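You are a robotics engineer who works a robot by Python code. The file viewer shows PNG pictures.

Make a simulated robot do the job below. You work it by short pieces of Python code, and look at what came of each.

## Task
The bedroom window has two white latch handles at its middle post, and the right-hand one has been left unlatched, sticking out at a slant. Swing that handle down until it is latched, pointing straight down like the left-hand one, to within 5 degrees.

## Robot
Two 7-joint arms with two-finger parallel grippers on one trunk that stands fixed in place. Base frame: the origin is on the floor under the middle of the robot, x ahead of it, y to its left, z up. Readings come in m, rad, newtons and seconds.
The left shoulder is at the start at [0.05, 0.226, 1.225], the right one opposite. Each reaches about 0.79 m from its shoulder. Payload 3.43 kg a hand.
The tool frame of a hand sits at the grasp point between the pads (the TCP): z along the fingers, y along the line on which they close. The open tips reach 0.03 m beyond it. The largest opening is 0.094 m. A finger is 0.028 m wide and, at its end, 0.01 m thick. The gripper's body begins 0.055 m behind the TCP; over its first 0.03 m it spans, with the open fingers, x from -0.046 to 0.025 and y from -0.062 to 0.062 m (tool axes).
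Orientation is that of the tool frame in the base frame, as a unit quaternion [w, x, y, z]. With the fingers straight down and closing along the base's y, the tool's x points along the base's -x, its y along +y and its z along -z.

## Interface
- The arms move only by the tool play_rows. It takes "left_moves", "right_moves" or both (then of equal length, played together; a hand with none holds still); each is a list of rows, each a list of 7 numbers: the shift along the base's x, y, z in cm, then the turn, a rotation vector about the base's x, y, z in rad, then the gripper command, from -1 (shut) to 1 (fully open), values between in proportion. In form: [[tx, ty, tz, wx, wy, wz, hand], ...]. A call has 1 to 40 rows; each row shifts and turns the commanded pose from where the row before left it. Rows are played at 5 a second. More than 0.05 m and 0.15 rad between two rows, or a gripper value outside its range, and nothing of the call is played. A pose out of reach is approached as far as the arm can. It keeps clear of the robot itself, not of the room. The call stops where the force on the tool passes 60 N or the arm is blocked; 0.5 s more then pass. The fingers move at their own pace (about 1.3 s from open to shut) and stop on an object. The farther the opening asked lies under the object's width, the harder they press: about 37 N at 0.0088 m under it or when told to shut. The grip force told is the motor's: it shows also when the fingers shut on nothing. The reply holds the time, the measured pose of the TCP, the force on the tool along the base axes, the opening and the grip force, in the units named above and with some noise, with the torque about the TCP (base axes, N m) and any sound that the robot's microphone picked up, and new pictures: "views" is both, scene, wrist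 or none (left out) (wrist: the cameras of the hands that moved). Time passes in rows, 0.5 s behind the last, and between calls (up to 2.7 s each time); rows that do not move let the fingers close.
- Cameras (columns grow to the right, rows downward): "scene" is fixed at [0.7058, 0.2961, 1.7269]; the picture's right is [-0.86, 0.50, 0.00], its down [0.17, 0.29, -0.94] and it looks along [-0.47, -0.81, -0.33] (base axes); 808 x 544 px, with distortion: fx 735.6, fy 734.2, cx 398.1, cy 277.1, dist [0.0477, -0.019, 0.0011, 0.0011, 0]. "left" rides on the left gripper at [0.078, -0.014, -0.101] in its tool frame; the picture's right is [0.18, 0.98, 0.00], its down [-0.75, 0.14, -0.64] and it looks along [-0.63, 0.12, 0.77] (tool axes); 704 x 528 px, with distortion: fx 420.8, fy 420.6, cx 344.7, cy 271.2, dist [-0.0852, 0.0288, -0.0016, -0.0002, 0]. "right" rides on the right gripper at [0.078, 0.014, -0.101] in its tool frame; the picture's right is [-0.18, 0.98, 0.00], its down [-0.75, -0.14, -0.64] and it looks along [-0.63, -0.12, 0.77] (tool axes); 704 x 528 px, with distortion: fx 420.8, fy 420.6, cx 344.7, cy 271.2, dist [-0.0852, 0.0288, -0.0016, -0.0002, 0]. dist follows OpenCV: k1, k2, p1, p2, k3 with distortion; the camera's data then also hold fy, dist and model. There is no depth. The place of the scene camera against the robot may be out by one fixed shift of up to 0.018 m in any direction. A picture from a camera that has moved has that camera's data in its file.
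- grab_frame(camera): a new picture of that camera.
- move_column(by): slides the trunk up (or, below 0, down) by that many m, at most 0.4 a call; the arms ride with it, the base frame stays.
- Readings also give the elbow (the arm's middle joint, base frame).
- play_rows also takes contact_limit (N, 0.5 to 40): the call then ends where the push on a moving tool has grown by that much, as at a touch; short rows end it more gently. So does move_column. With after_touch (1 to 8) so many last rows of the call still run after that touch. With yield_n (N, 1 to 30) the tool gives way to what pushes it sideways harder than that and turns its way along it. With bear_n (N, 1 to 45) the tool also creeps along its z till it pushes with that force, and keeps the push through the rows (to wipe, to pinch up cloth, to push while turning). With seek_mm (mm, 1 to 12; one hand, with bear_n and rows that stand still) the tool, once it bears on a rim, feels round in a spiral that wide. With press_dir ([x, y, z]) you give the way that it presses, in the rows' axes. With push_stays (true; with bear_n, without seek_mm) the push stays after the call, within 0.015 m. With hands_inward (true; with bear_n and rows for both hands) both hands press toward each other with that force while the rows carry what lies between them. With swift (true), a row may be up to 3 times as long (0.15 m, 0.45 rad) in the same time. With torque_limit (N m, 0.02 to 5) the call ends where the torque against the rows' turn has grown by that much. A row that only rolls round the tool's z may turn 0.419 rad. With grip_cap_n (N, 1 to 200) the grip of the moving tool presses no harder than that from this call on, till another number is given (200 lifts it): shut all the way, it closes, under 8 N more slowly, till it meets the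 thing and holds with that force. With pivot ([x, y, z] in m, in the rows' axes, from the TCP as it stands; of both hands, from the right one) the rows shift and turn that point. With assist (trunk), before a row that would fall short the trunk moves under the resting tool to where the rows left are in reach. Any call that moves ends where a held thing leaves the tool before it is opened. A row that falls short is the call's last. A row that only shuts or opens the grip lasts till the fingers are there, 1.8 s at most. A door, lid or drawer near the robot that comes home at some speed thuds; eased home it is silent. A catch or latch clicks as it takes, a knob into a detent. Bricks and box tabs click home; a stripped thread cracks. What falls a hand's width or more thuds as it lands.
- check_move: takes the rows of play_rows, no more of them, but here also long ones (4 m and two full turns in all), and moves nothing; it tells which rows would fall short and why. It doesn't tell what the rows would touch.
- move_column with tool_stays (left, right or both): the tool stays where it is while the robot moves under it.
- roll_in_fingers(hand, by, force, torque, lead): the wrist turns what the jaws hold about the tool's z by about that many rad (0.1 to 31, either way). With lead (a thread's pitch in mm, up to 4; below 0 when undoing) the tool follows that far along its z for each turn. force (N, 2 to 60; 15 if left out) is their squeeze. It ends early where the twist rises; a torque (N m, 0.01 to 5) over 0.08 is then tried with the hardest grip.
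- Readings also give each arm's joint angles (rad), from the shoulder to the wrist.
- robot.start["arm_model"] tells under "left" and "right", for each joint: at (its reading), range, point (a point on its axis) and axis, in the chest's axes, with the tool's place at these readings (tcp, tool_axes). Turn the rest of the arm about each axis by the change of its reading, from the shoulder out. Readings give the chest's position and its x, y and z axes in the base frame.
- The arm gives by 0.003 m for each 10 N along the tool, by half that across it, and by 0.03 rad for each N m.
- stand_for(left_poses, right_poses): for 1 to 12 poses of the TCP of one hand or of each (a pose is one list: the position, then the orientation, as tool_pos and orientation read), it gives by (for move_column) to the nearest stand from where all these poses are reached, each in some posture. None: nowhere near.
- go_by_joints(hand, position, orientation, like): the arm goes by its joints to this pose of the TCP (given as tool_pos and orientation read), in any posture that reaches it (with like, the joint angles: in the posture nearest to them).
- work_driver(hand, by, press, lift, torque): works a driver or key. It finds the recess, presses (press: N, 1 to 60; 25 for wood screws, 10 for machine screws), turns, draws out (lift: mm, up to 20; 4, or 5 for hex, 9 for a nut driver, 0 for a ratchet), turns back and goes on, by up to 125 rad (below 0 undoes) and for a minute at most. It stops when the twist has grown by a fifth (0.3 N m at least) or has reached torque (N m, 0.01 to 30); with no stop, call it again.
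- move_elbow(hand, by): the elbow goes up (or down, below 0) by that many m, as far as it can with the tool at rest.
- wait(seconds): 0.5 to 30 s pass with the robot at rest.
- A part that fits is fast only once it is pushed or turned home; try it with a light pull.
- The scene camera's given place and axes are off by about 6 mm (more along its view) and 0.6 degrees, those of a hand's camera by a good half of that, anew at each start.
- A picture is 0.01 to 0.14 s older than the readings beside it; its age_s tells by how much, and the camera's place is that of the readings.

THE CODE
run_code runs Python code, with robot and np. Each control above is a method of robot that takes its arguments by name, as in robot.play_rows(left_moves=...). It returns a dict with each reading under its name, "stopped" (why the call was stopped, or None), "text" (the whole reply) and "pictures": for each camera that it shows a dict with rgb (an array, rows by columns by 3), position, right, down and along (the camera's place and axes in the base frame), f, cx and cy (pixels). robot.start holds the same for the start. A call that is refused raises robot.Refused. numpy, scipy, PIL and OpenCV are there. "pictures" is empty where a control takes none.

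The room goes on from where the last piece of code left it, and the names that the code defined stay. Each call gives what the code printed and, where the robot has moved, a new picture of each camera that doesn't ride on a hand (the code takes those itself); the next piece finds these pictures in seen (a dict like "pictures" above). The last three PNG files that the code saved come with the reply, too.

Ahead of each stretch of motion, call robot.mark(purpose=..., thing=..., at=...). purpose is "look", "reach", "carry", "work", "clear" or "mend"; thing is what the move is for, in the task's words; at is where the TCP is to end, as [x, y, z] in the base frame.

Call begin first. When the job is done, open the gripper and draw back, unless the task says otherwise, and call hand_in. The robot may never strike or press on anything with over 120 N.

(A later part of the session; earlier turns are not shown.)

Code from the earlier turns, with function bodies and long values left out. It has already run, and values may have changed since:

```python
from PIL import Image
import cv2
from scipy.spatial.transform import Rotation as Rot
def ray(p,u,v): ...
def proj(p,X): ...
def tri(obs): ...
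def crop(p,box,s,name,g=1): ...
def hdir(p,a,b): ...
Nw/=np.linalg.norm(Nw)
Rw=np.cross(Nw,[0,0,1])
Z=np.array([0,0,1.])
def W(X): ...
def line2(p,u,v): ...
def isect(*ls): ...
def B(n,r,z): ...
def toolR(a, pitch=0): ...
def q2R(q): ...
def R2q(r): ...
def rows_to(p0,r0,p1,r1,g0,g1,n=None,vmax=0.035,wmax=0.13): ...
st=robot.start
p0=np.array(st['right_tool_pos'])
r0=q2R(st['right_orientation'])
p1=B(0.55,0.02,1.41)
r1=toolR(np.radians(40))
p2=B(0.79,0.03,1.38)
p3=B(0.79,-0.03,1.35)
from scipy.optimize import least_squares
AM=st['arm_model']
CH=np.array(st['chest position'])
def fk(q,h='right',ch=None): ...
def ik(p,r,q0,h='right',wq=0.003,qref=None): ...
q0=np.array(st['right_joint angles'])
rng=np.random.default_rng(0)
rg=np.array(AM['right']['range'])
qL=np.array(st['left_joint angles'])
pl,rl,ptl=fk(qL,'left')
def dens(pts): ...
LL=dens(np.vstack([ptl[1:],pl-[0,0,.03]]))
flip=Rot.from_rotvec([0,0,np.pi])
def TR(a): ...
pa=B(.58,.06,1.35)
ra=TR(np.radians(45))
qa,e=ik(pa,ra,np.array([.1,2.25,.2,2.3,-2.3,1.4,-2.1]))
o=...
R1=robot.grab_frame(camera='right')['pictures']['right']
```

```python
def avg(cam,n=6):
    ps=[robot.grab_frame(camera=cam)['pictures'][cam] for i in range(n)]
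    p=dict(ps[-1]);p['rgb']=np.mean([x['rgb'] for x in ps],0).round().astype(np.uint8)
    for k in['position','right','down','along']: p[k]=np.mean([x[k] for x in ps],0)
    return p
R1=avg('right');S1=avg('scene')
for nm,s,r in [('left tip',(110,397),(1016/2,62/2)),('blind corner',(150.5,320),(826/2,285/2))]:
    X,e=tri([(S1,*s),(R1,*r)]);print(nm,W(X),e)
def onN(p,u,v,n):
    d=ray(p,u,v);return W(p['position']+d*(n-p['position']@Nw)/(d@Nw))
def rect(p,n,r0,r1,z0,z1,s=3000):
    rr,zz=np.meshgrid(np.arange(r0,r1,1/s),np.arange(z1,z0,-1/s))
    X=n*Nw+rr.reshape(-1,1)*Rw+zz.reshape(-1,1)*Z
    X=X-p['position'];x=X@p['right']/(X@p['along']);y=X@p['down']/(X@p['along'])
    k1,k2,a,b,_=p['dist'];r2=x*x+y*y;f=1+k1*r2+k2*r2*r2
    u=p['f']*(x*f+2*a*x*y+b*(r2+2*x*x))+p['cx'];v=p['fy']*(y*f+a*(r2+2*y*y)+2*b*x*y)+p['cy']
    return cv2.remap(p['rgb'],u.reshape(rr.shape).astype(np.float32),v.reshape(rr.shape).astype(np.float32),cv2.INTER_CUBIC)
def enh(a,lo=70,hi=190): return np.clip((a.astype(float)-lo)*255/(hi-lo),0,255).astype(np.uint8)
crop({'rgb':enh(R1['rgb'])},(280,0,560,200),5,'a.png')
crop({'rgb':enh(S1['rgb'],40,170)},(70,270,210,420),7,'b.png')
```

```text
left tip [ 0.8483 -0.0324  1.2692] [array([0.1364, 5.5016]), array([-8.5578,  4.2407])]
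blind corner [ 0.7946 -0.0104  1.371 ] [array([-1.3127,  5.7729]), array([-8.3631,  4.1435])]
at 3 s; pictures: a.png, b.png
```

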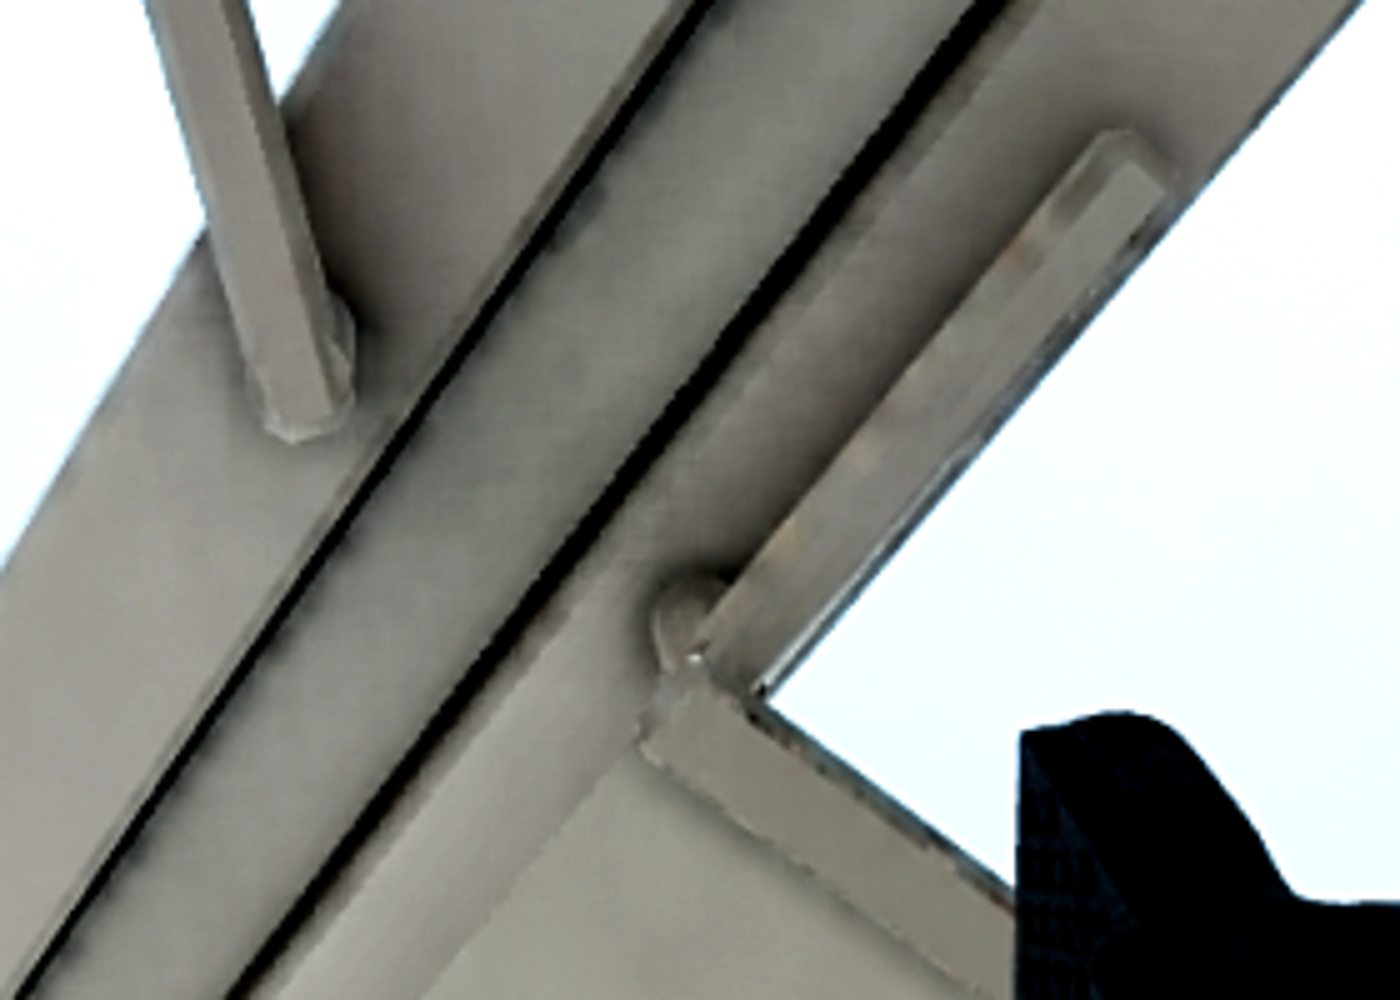

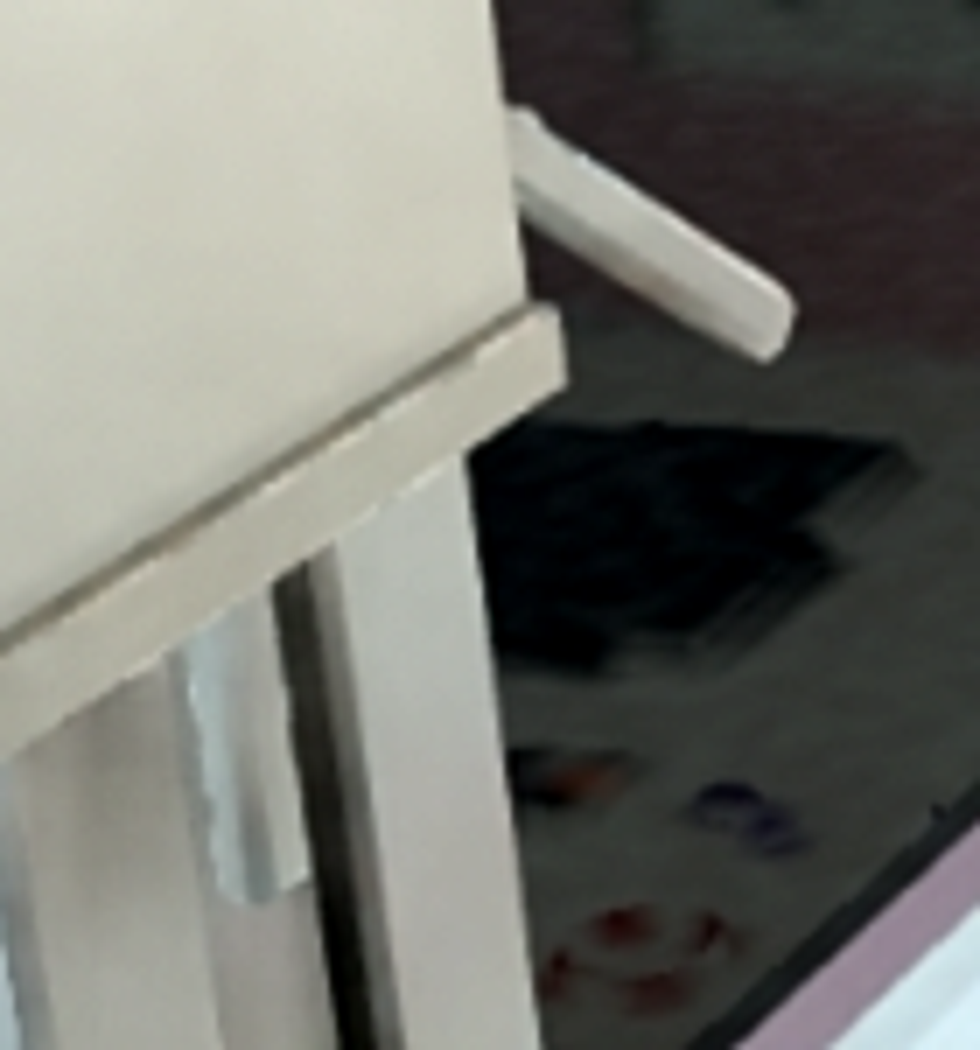

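```python
from PIL import ImageDraw
def pose(o,h='right'): return np.array(o[h+'_tool_pos']),q2R(o[h+'_orientation'])
def overlay(p,box,s,pts,name,e=None):
    a=p['rgb'] if e is None else enh(p['rgb'],*e)
    im=Image.fromarray(a).crop(box);im=im.resize((im.width*s,im.height*s),Image.BICUBIC);d=ImageDraw.Draw(im)
    for u,v in proj(p,np.array(pts)):
        x=(u+.5-box[0])*s;y=(v+.5-box[1])*s;d.ellipse([x-3,y-3,x+3,y+3],fill='red')
    im.save(name)
pts=[]
for h in['left','right']:
    p,r=pose(o,h)
    pts+=[p+r.apply([x,y,.03]) for x in(-.014,.014) for y in(-.047,.047)]
overlay(S1,(280,260,440,400),6,pts,'a.png')
overlay(S1,(560,320,760,500),5,pts,'b.png')
Image.fromarray(enh(rect(R1,.845,-.1,.2,1.2,1.46),50,220)).save('c.png')
```

```text
at 3 s; pictures: a.png, b.png, c.png
```

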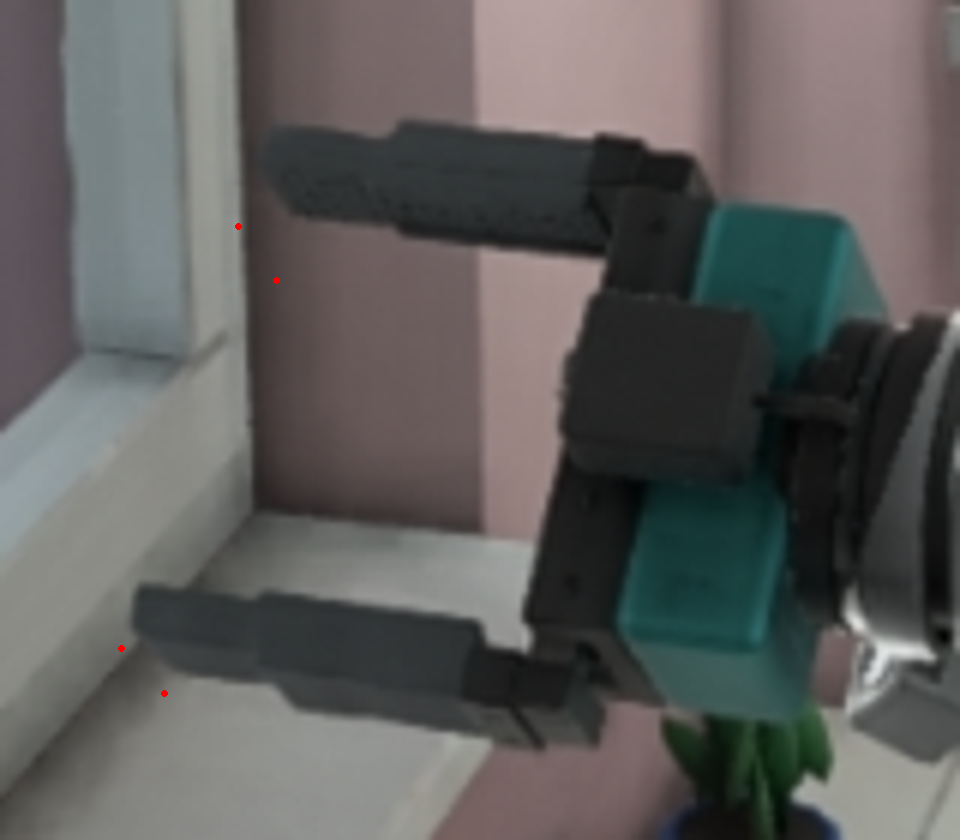

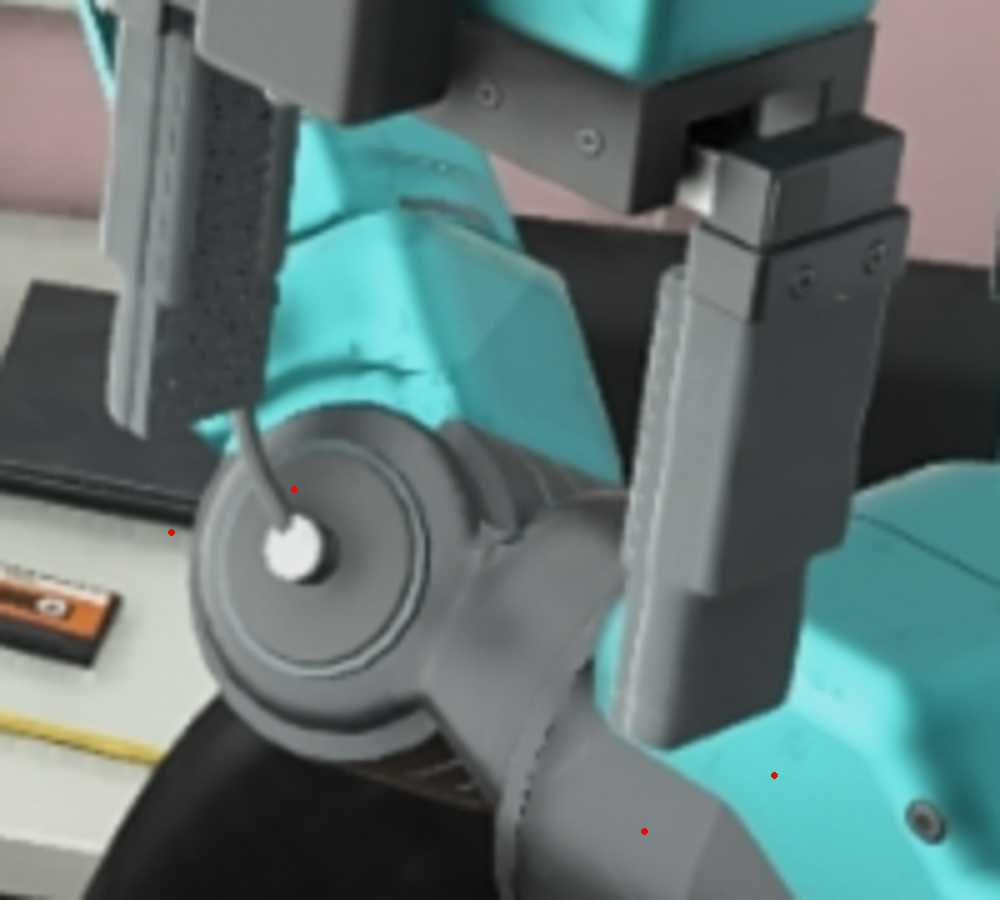

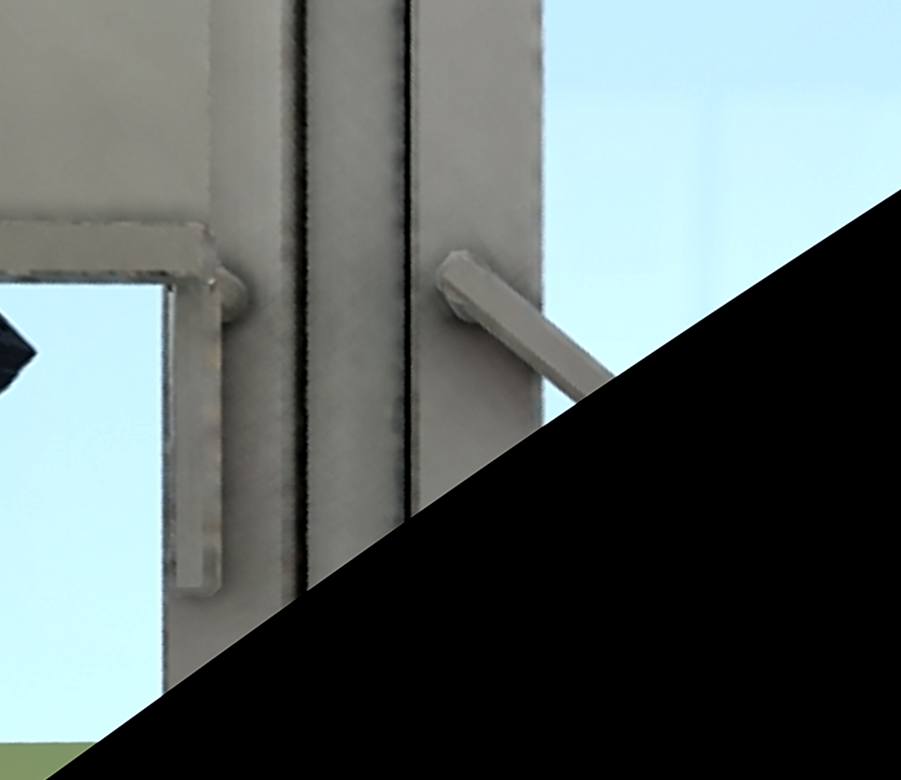

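```python
def adj(p,x):
    q=dict(p);r=Rot.from_rotvec(x[3:6]);q['position']=p['position']+x[:3]
    for k in['right','down','along']:q[k]=r.apply(p[k])
    return q
print(proj(S1,np.array(pts)))
pL,rL=pose(o,'left');pR,rR=pose(o)
obs=[(pL,rL,-.014,-.047,(560+143/5,320+437/5)),(pL,rL,.014,-.047,(560+263/5,320+403/5)),(pL,rL,-.014,.047,(560+610/5,320+728/5)),
(pR,rR,-.014,-.047,(280+262/6,260+166/6)),(pR,rR,.014,-.047,(280+298/6,260+215/6)),(pR,rR,-.014,.047,(280+140/6,260+585/6)),
(p0,r0,-.014,-.047,(1081/2,641/2)),(p0,r0,.014,-.047,(1119/2,634/2))]
def f(x):
    q=adj(S1,x);return np.r_[np.concatenate([proj(q,p+r.apply([a,b,.03+x[6]]))[0]+.5-uv for p,r,a,b,uv in obs]),x[:3]/.012,x[3:6]/.007,x[6]/.001]
s=least_squares(f,np.zeros(7),x_scale=.01,diff_step=None);print(s.x,s.fun.round(1));SX=s.x
S1c=adj(S1,SX)
for nm,a,r in [('left tip',(70+292/7-.5,270+888/7-.5),(280+1150/5-.5,178/5-.5)),('blind corner',(70+567/7-.5,270+382/7-.5),(280+690/5-.5,668/5-.5)),('blind top',(70+556/7-.5,270+312/7-.5),(280+640/5-.5,745/5-.5))]:
    X,e=tri([(S1c,*a),(R1,*r)]);print(nm,W(X),e)
for n in(.83,.84,.85,.86): print(onN(S1c,70+785/7-.5,270+330/7-.5,n),onN(R1,280+295/5,395/5,n))
```

```text
[[593.8299 425.9971]
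 [688.4934 485.7982]
 [618.3429 417.3987]
 [714.3902 474.5884]
 [319.2208 297.3101]
 [299.7608 367.5639]
 [325.6337 306.3103]
 [306.9623 375.0704]]
[ 0.0055  0.0154 -0.0036  0.0033 -0.0026  0.0042 -0.0014] [ 0.9  1.2  1.1 -0.1 -1.4 -0.8 -1.   0.  -0.7  0.9  0.1 -1.   0.2  0.7
  0.8 -0.7  0.5  1.3 -0.3  0.5 -0.4  0.6 -1.4]
left tip [ 0.8503 -0.0398  1.2641] [array([-0.011 , -0.1442]), array([ 0.2468, -0.0779])]
blind corner [ 0.7995 -0.0131  1.3583] [array([-0.0804,  0.3909]), array([-0.5801,  0.3199])]
blind top [ 0.7989 -0.0146  1.3725] [array([-0.0831,  0.347 ]), array([-0.5034,  0.2832])]
[0.83   0.0977 1.3204] [0.83   0.0558 1.366 ]
[0.84   0.1123 1.3134] [0.84   0.0544 1.3684]
[0.85   0.1268 1.3063] [0.85   0.053  1.3707]
[0.86   0.1414 1.2992] [0.86   0.0516 1.373 ]
at 3 s; pictures: none, as the robot has not moved
```

```python
a0=np.radians(49.5);piv=B(.85,.053,1.371);rad=.072
def gp(a,n): w=W(piv);return B(n,w[1]+rad*np.sin(a),w[2]-rad*np.cos(a))
pb=gp(a0,.765);rb=TR(a0)
rows=rows_to(pa,ra,pb,rb,1,0.1)
full=rows+rows_to(pb,rb,gp(a0,.843),rb,0,.1)
As=np.linspace(a0,0,12)
for x,y in zip(As[:-1],As[1:]): full+=rows_to(gp(x,.843),TR(x),gp(y,.843),TR(y),0,.1,n=1)
full+=rows_to(gp(0,.843),TR(0),gp(0,.7),TR(0),0,.1)
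c=robot.check_move(right_moves=full);print(c['text'])
if 'would fall short: row' not in c['text']:
    robot.mark(purpose='reach',thing='right-hand window latch handle',at=[float(x) for x in pb])
    o=robot.play_rows(right_moves=rows);print(o['text'])
    R2=avg('right');crop(R2,(0,0,704,528),2,'a.png')
    Image.fromarray(enh(rect(R2,.85,-.1,.2,1.2,1.46),50,220)).save('b.png')
    Image.fromarray(enh(rect(R1,.85,-.1,.2,1.2,1.46),50,220)).save('c.png')
```

```text
every row is in reach
t: 5.5
left_tool_pos: [0.2809, -0.0402, 1.4352]
left_orientation: [0.0, -0.001, 1.0, -0.001]
left_force: [-0.2, 0.2, 0.0]
left_wrist_torque: [0.02, 0.0, -0.03]
left_grip_width: 0.094
left_finger_force: 0.1
left_joint angles: [2.597, 0.01, -1.532, 1.08, -0.609, 2.011, -1.815]
left_elbow: [0.2085, 0.2085, 1.4833]
right_tool_pos: [0.443, -0.6343, 1.3257]
right_orientation: [0.47, -0.018, 0.707, -0.528]
right_force: [-0.3, 0.2, -1.1]
right_wrist_torque: [-0.03, 0.02, 0.0]
right_grip_width: 0.0516
right_finger_force: 0.1
right_joint angles: [0.311, 2.103, -0.412, 1.855, -2.819, 0.878, -2.203]
right_elbow: [0.0206, -0.4914, 1.3681]
right joints allow a turn about the tool's z of: [5.76, -1.222]
trunk travel left (down, up): [-0.252, 0.015]
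chest position: [-0.0005, -0.0002, 1.2238]
chest axes: [[1.0, 0.0, 0.0], [0.0, 1.0, -0.0001], [0.0, 0.0001, 1.0]]
at 5 s; pictures: scene, a.png, b.png, c.png
```

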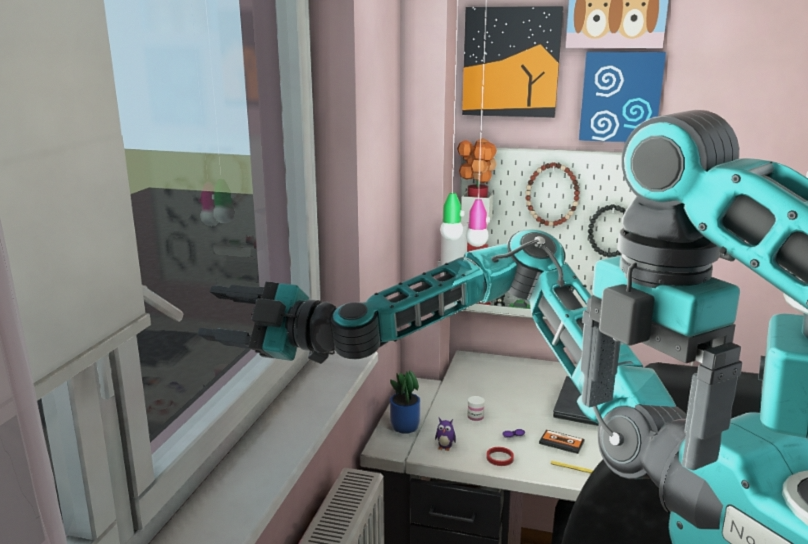

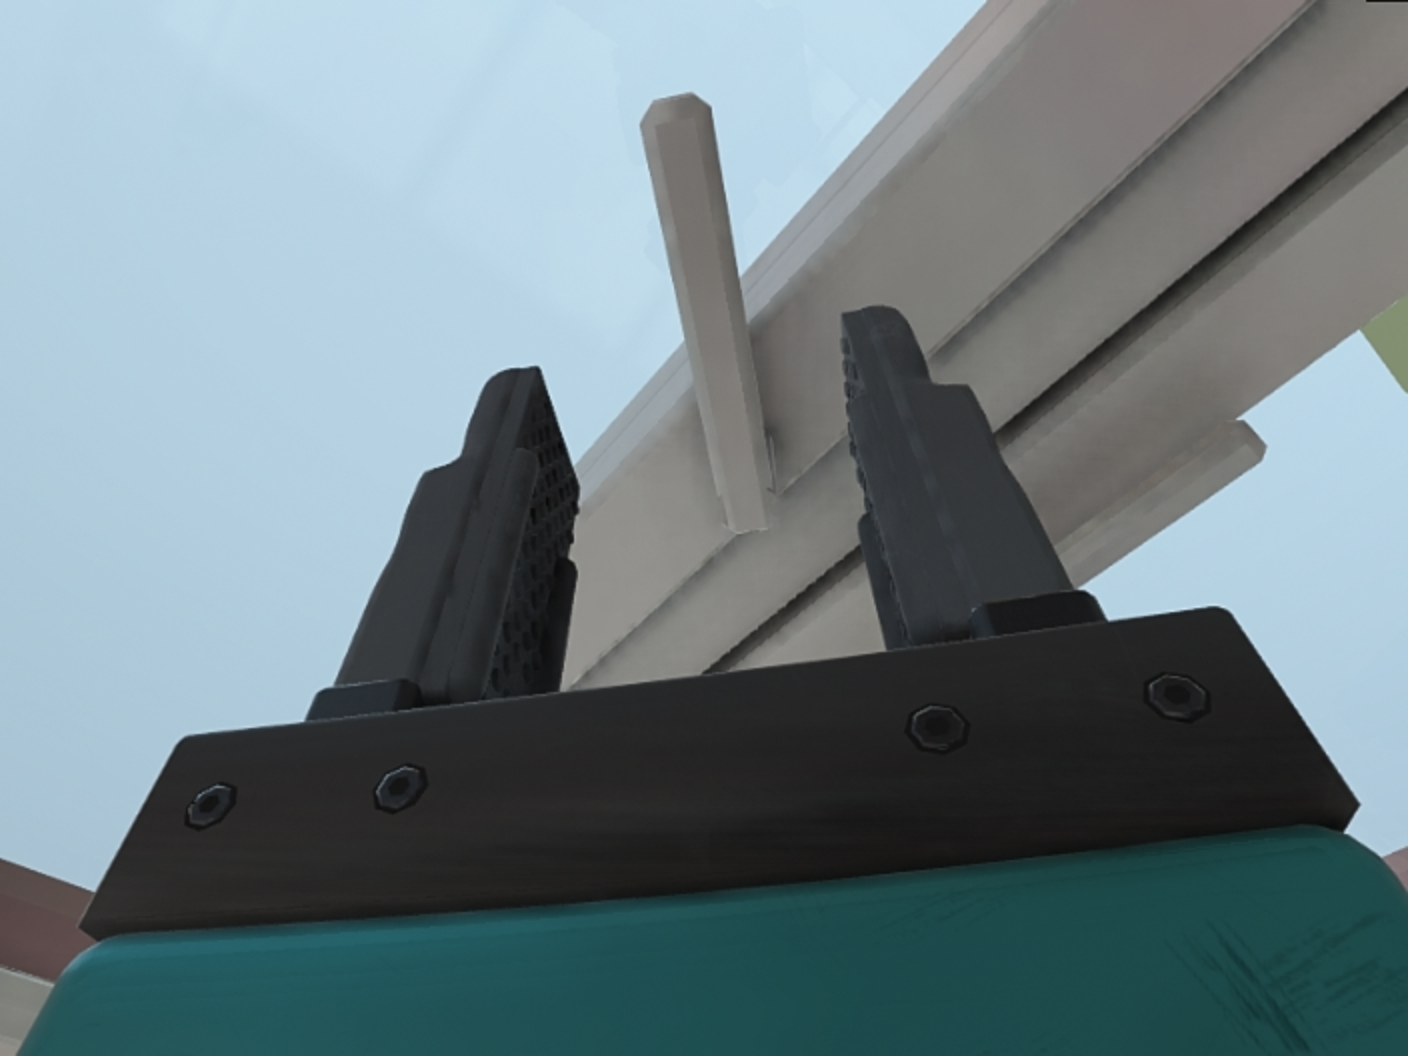

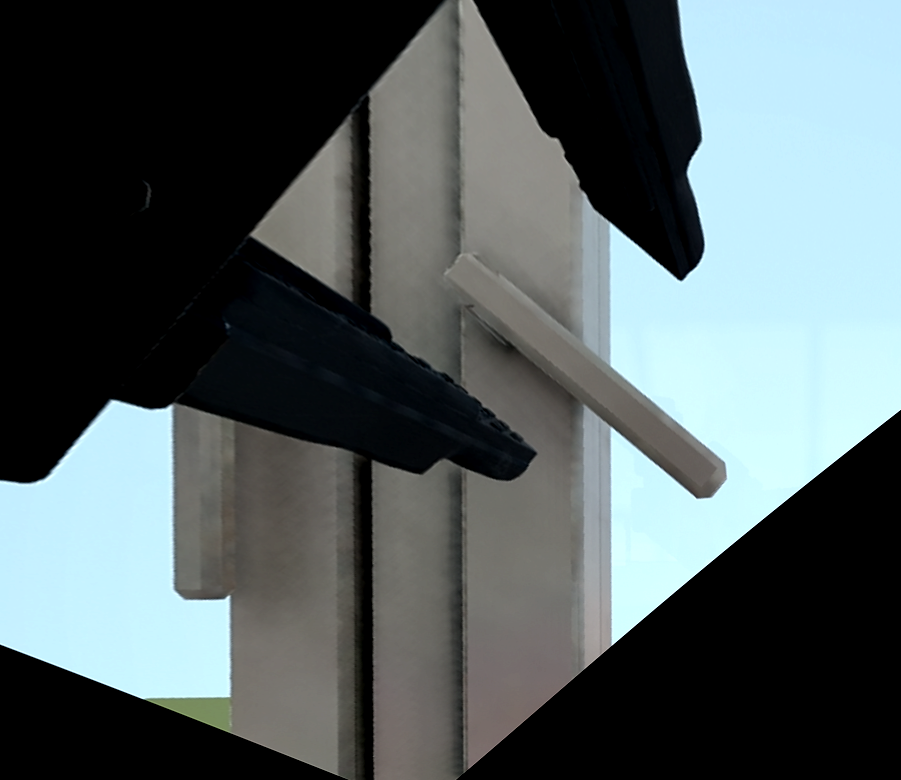

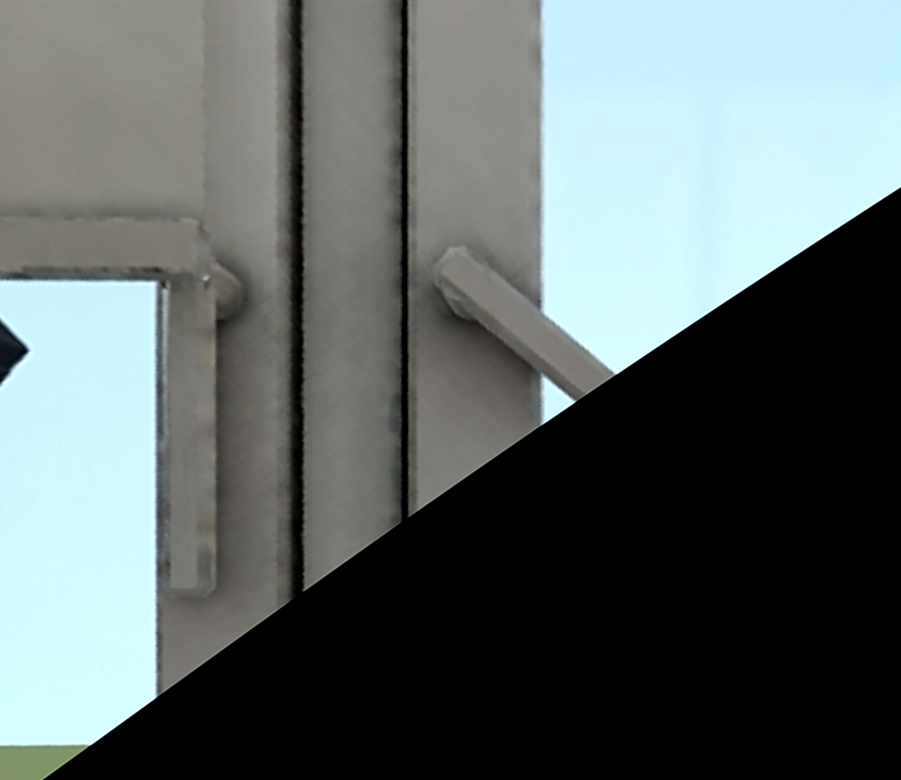

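```python
a0=np.radians(50);piv=B(.853,.054,1.3705)
print(W(pose(o)[0]),W(pb))
pc=gp(a0,.846);rc=TR(a0)
rows=rows_to(pb,rb,pc,rc,.1,.1,n=7)
robot.mark(purpose='reach',thing='right-hand window latch handle',at=[float(x) for x in pc])
o=robot.play_rows(right_moves=rows)
def rep(o):
    print(o['stopped'],'pos',W(pose(o)[0]),'F',W(np.array(o['right_force'])),'T',W(np.array(o['right_wrist_torque'])),o['right_grip_width'],o['right_finger_force'])
    x=W(pose(o)[1].apply([1,0,0]));print('angle',np.degrees(np.arctan2(x[1],-x[2])))
    print([l for l in o['text'].split('\n') if not l.startswith(('left_','right_','chest','trunk'))])
rep(o)
R3=avg('right');crop(R3,(0,0,704,528),2,'a.png')
Image.fromarray(enh(rect(R3,.853,-.1,.2,1.2,1.46),20,220)).save('b.png')
S3=adj(avg('scene'),SX);crop(S3,(80,250,280,420),5,'c.png',.7)
```

```text
[0.7656 0.1115 1.3257] [0.765  0.1077 1.3242]
None pos [0.8469 0.1087 1.3243] F [ 0.0465 -0.7796  0.2   ] T [ 0.0424 -0.0013  0.02  ] 0.0516 0.0
angle 49.92157615711568
['t: 7.2', "right joints allow a turn about the tool's z of: [5.76, -1.222]"]
at 7 s; pictures: scene, a.png, b.png, c.png
```

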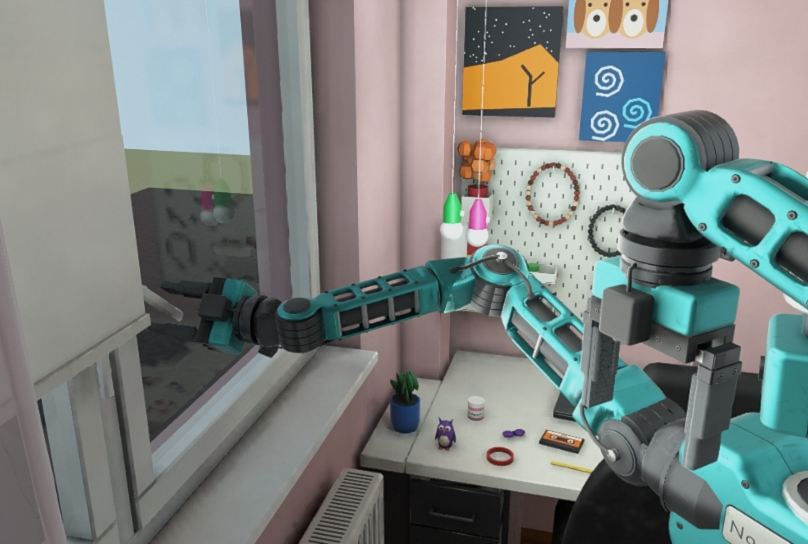

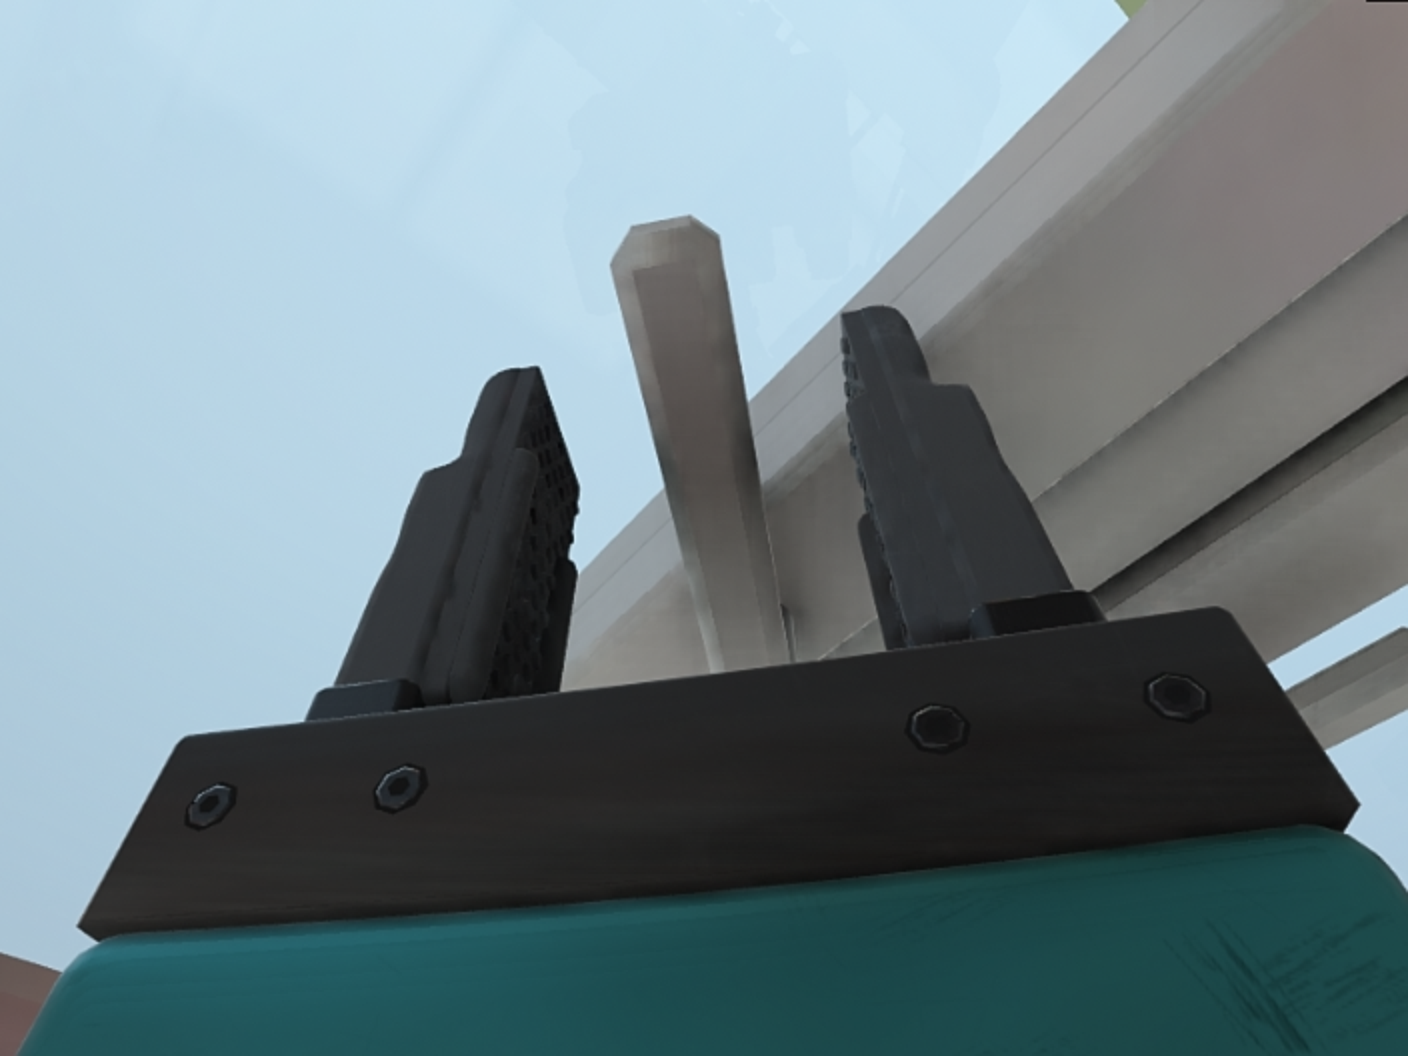

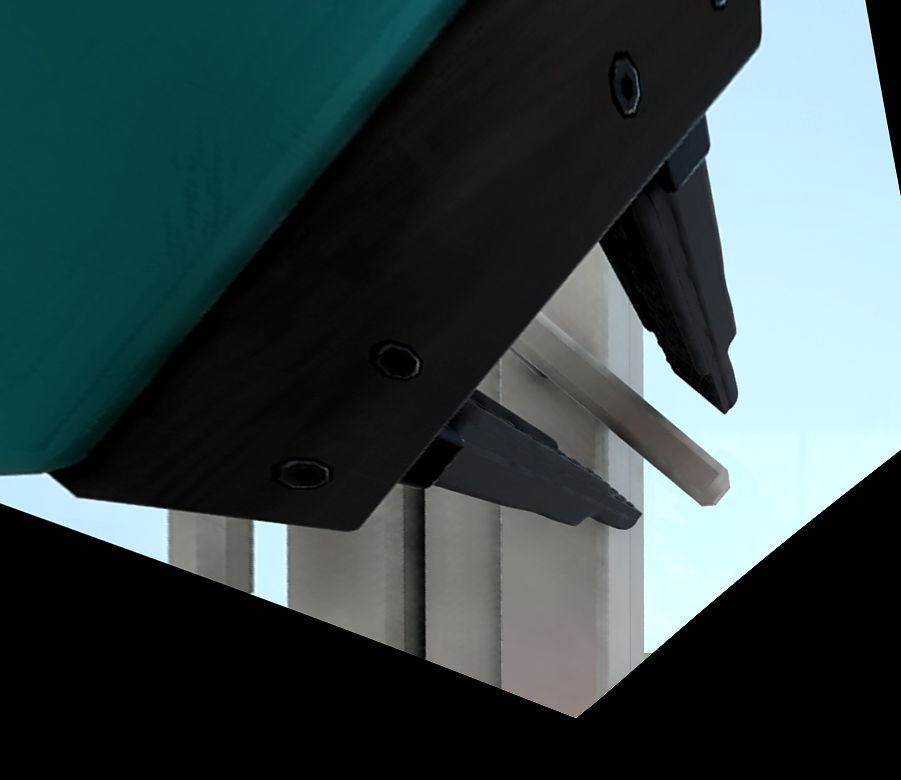

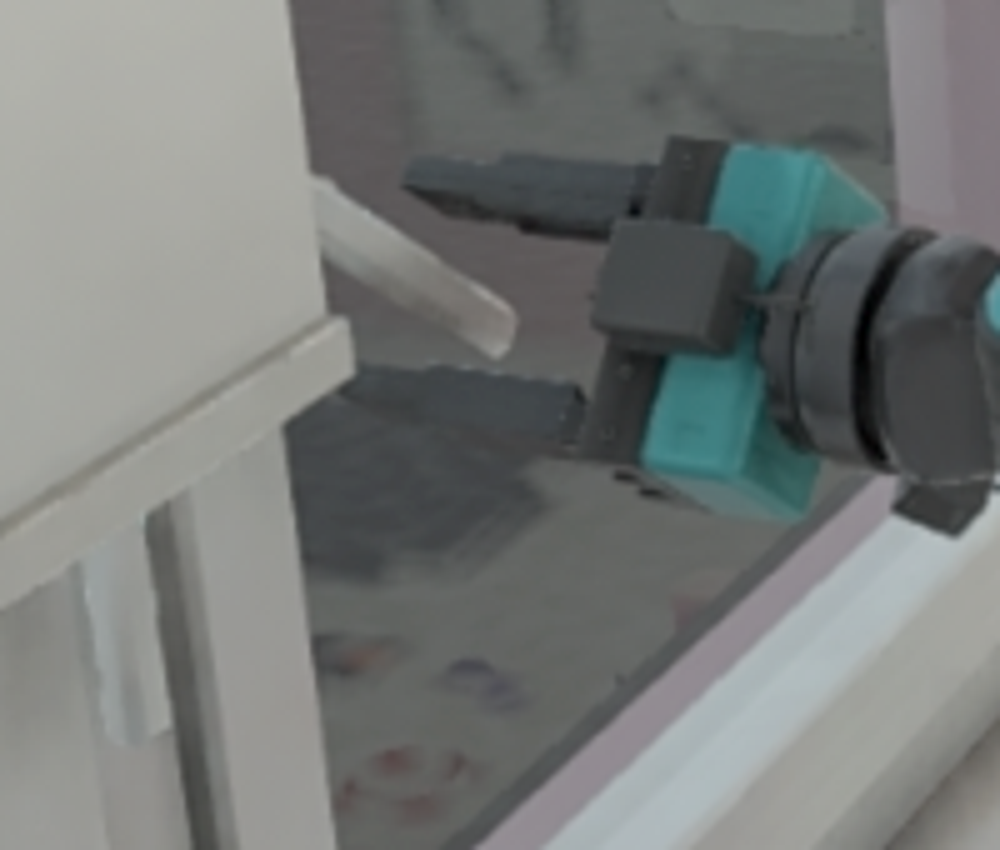

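```python
o=robot.play_rows(right_moves=[[0,0,0,0,0,0,-1]],grip_cap_n=25);rep(o)
R4=avg('right',2);crop(R4,(0,0,704,528),1,'a.png')
```

```text
None pos [0.8463 0.1097 1.3235] F [0.2274 0.4881 0.1   ] T [-0.0236 -0.0771  0.06  ] 0.0161 21.8
angle 49.94645279223487
['t: 9.2', "right joints allow a turn about the tool's z of: [5.76, -1.222]"]
at 9 s; pictures: scene, a.png
```

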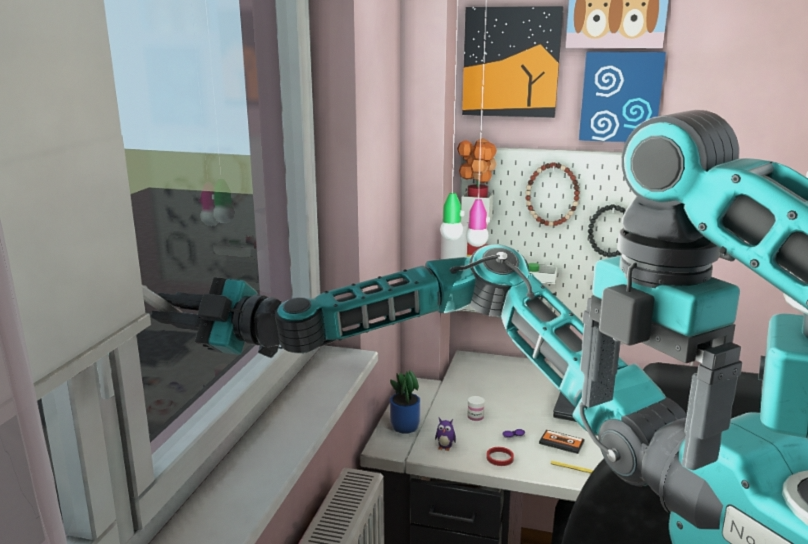

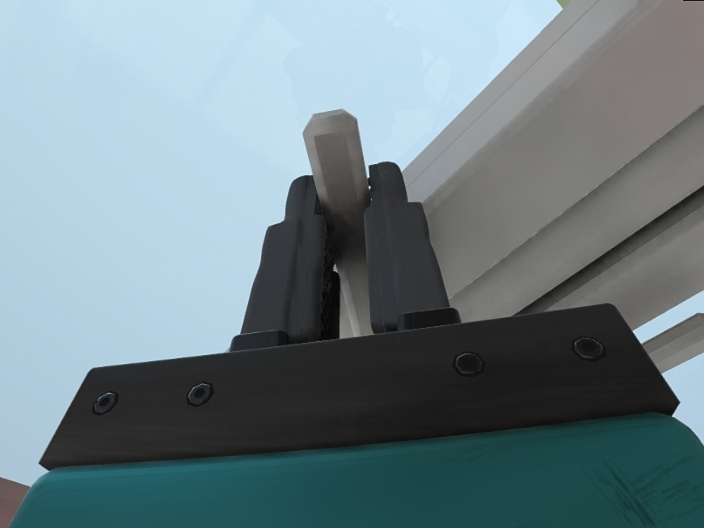

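```python
n=16;k=np.minimum(np.minimum(np.arange(1,n+1),np.arange(n,0,-1)),3).astype(float);As=a0*(1-np.r_[0,np.cumsum(k)]/k.sum())
rows=[]
for x,y in zip(As[:-1],As[1:]): rows+=rows_to(gp(x,.846),TR(x),gp(y,.846),TR(y),-1,-1,n=1)
pd=gp(0,.846)
robot.mark(purpose='work',thing='right-hand window latch handle',at=[float(x) for x in pd])
o=robot.play_rows(right_moves=rows,contact_limit=30);rep(o)
R5=avg('right');crop(R5,(0,0,704,528),2,'a.png')
Image.fromarray(enh(rect(R5,.853,-.1,.2,1.2,1.46),20,220)).save('b.png')
S5=adj(avg('scene'),SX);crop(S5,(80,250,280,420),5,'c.png',.7)
```

```text
None pos [0.8447 0.0539 1.2984] F [-1.9971  4.0239  1.2   ] T [-0.0782 -0.2381  0.23  ] 0.0162 21.6
angle -0.019728979913642596
['t: 12.8', "right joints allow a turn about the tool's z of: [4.363, -2.443]"]
at 13 s; pictures: scene, a.png, b.png, c.png
```

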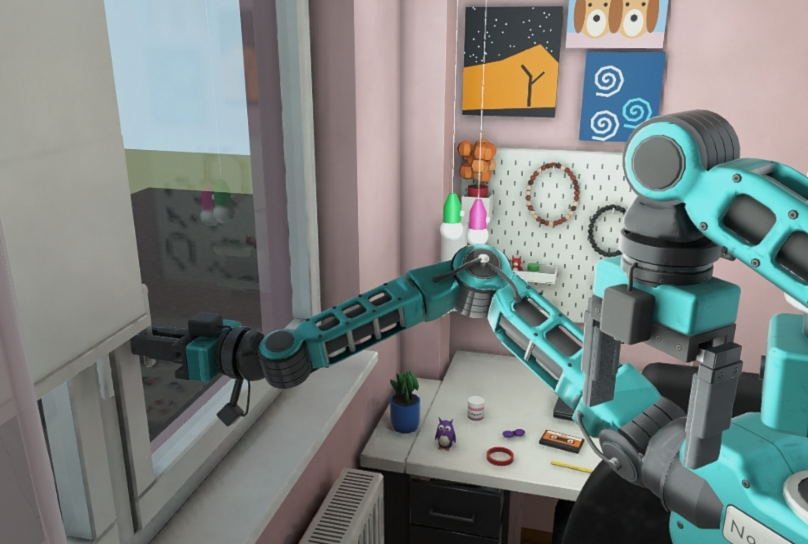

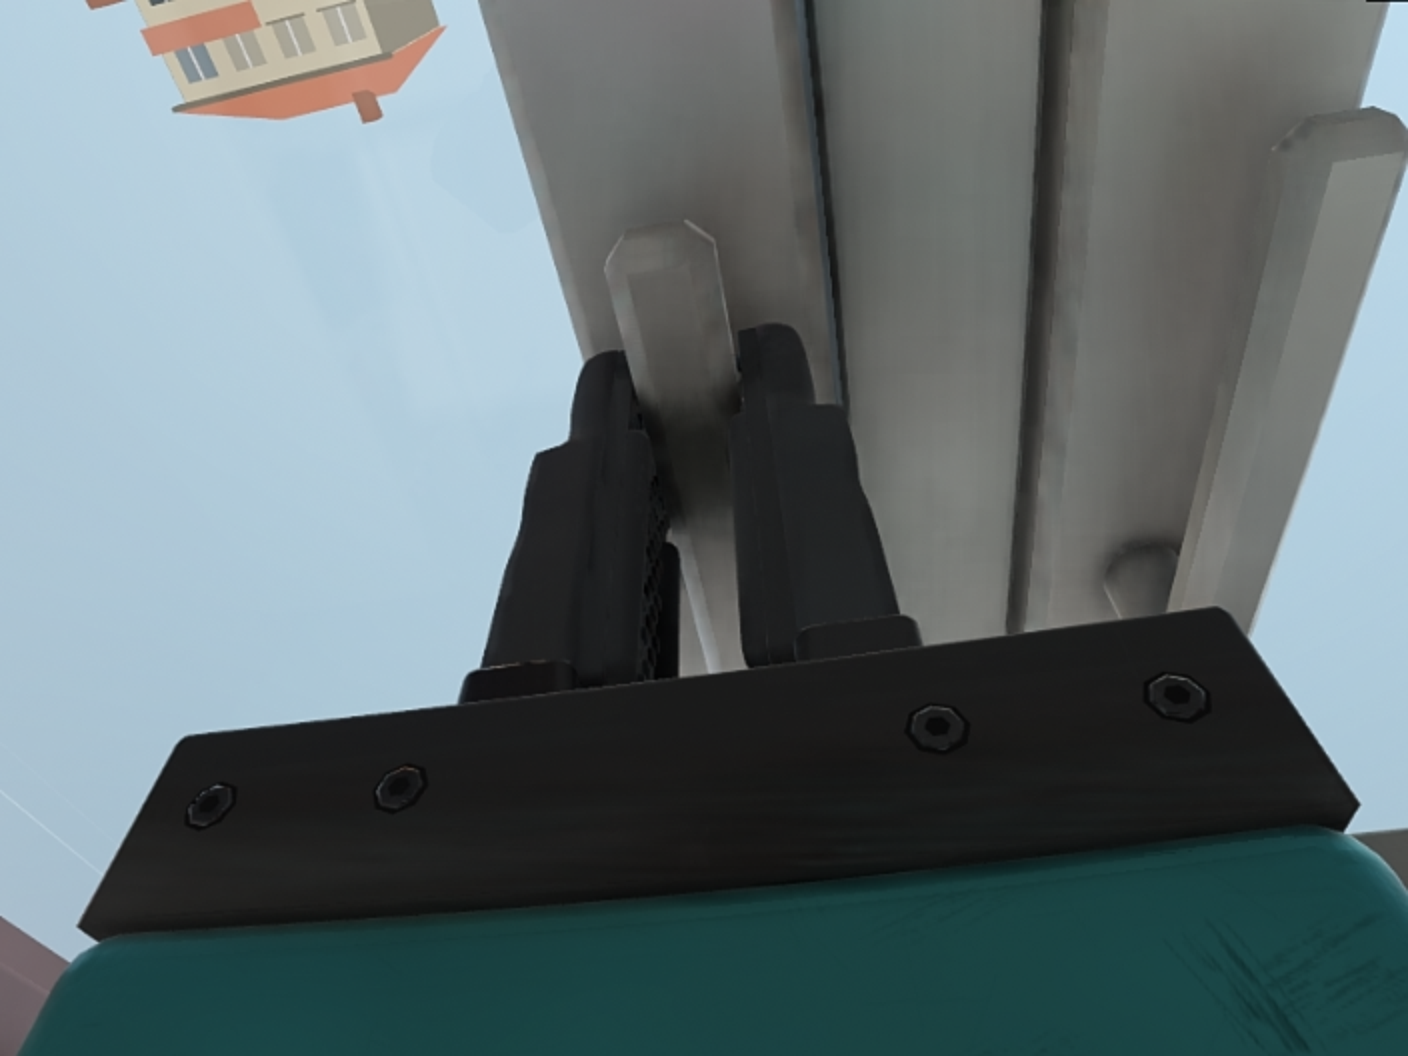

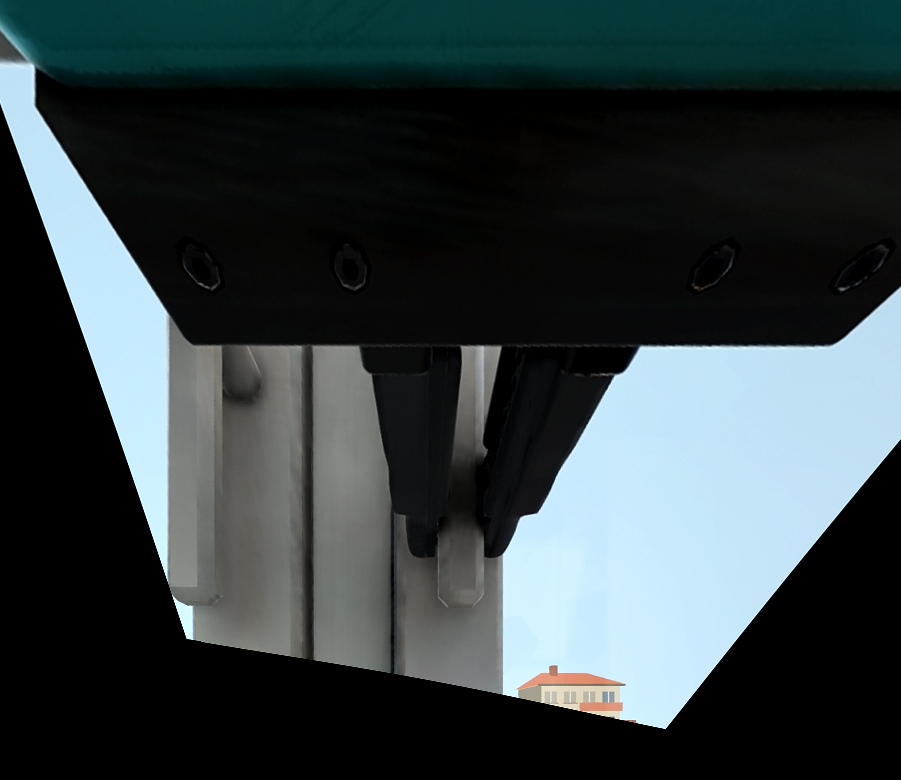

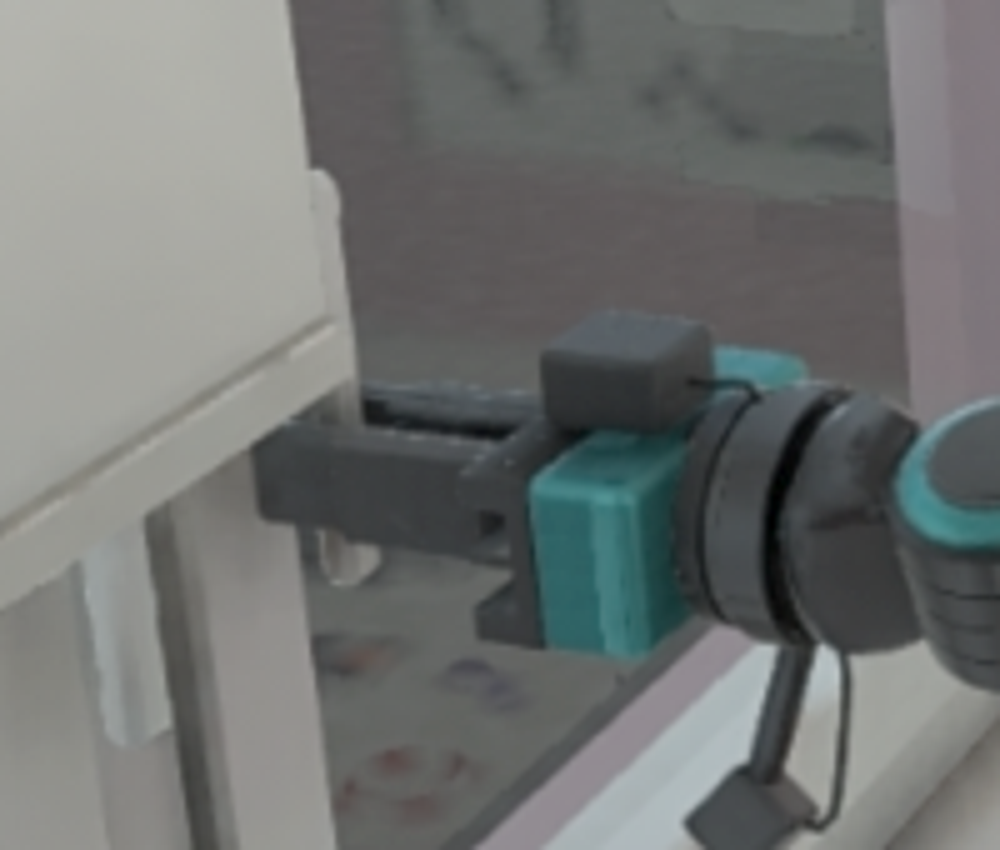

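```python
pe=gp(0,.68)
back=rows_to(pd,TR(0),pe,TR(0),1,1,n=9)
for r in back[:4]: r[6]=0.1
rows=[[0,0,0,0,0,0,0.1]]+back
robot.mark(purpose='clear',thing='right-hand window latch handle',at=[float(x) for x in pe])
o=robot.play_rows(right_moves=rows);rep(o)
R6=avg('right');crop(R6,(0,0,704,528),2,'a.png')
Image.fromarray(enh(rect(R6,.853,-.08,.12,1.23,1.41,5000),60,200)).save('b.png')
S6=adj(avg('scene'),SX);crop(S6,(80,250,280,420),5,'c.png',.7)
```

```text
None pos [0.6803 0.0528 1.2992] F [-1.0667 -0.179  -0.4   ] T [-0.0004 -0.0141  0.02  ] 0.0939 0.0
angle 0.03202271871744525
['t: 16.3', "right joints allow a turn about the tool's z of: [4.538, -2.269]"]
at 16 s; pictures: scene, a.png, b.png, c.png
```

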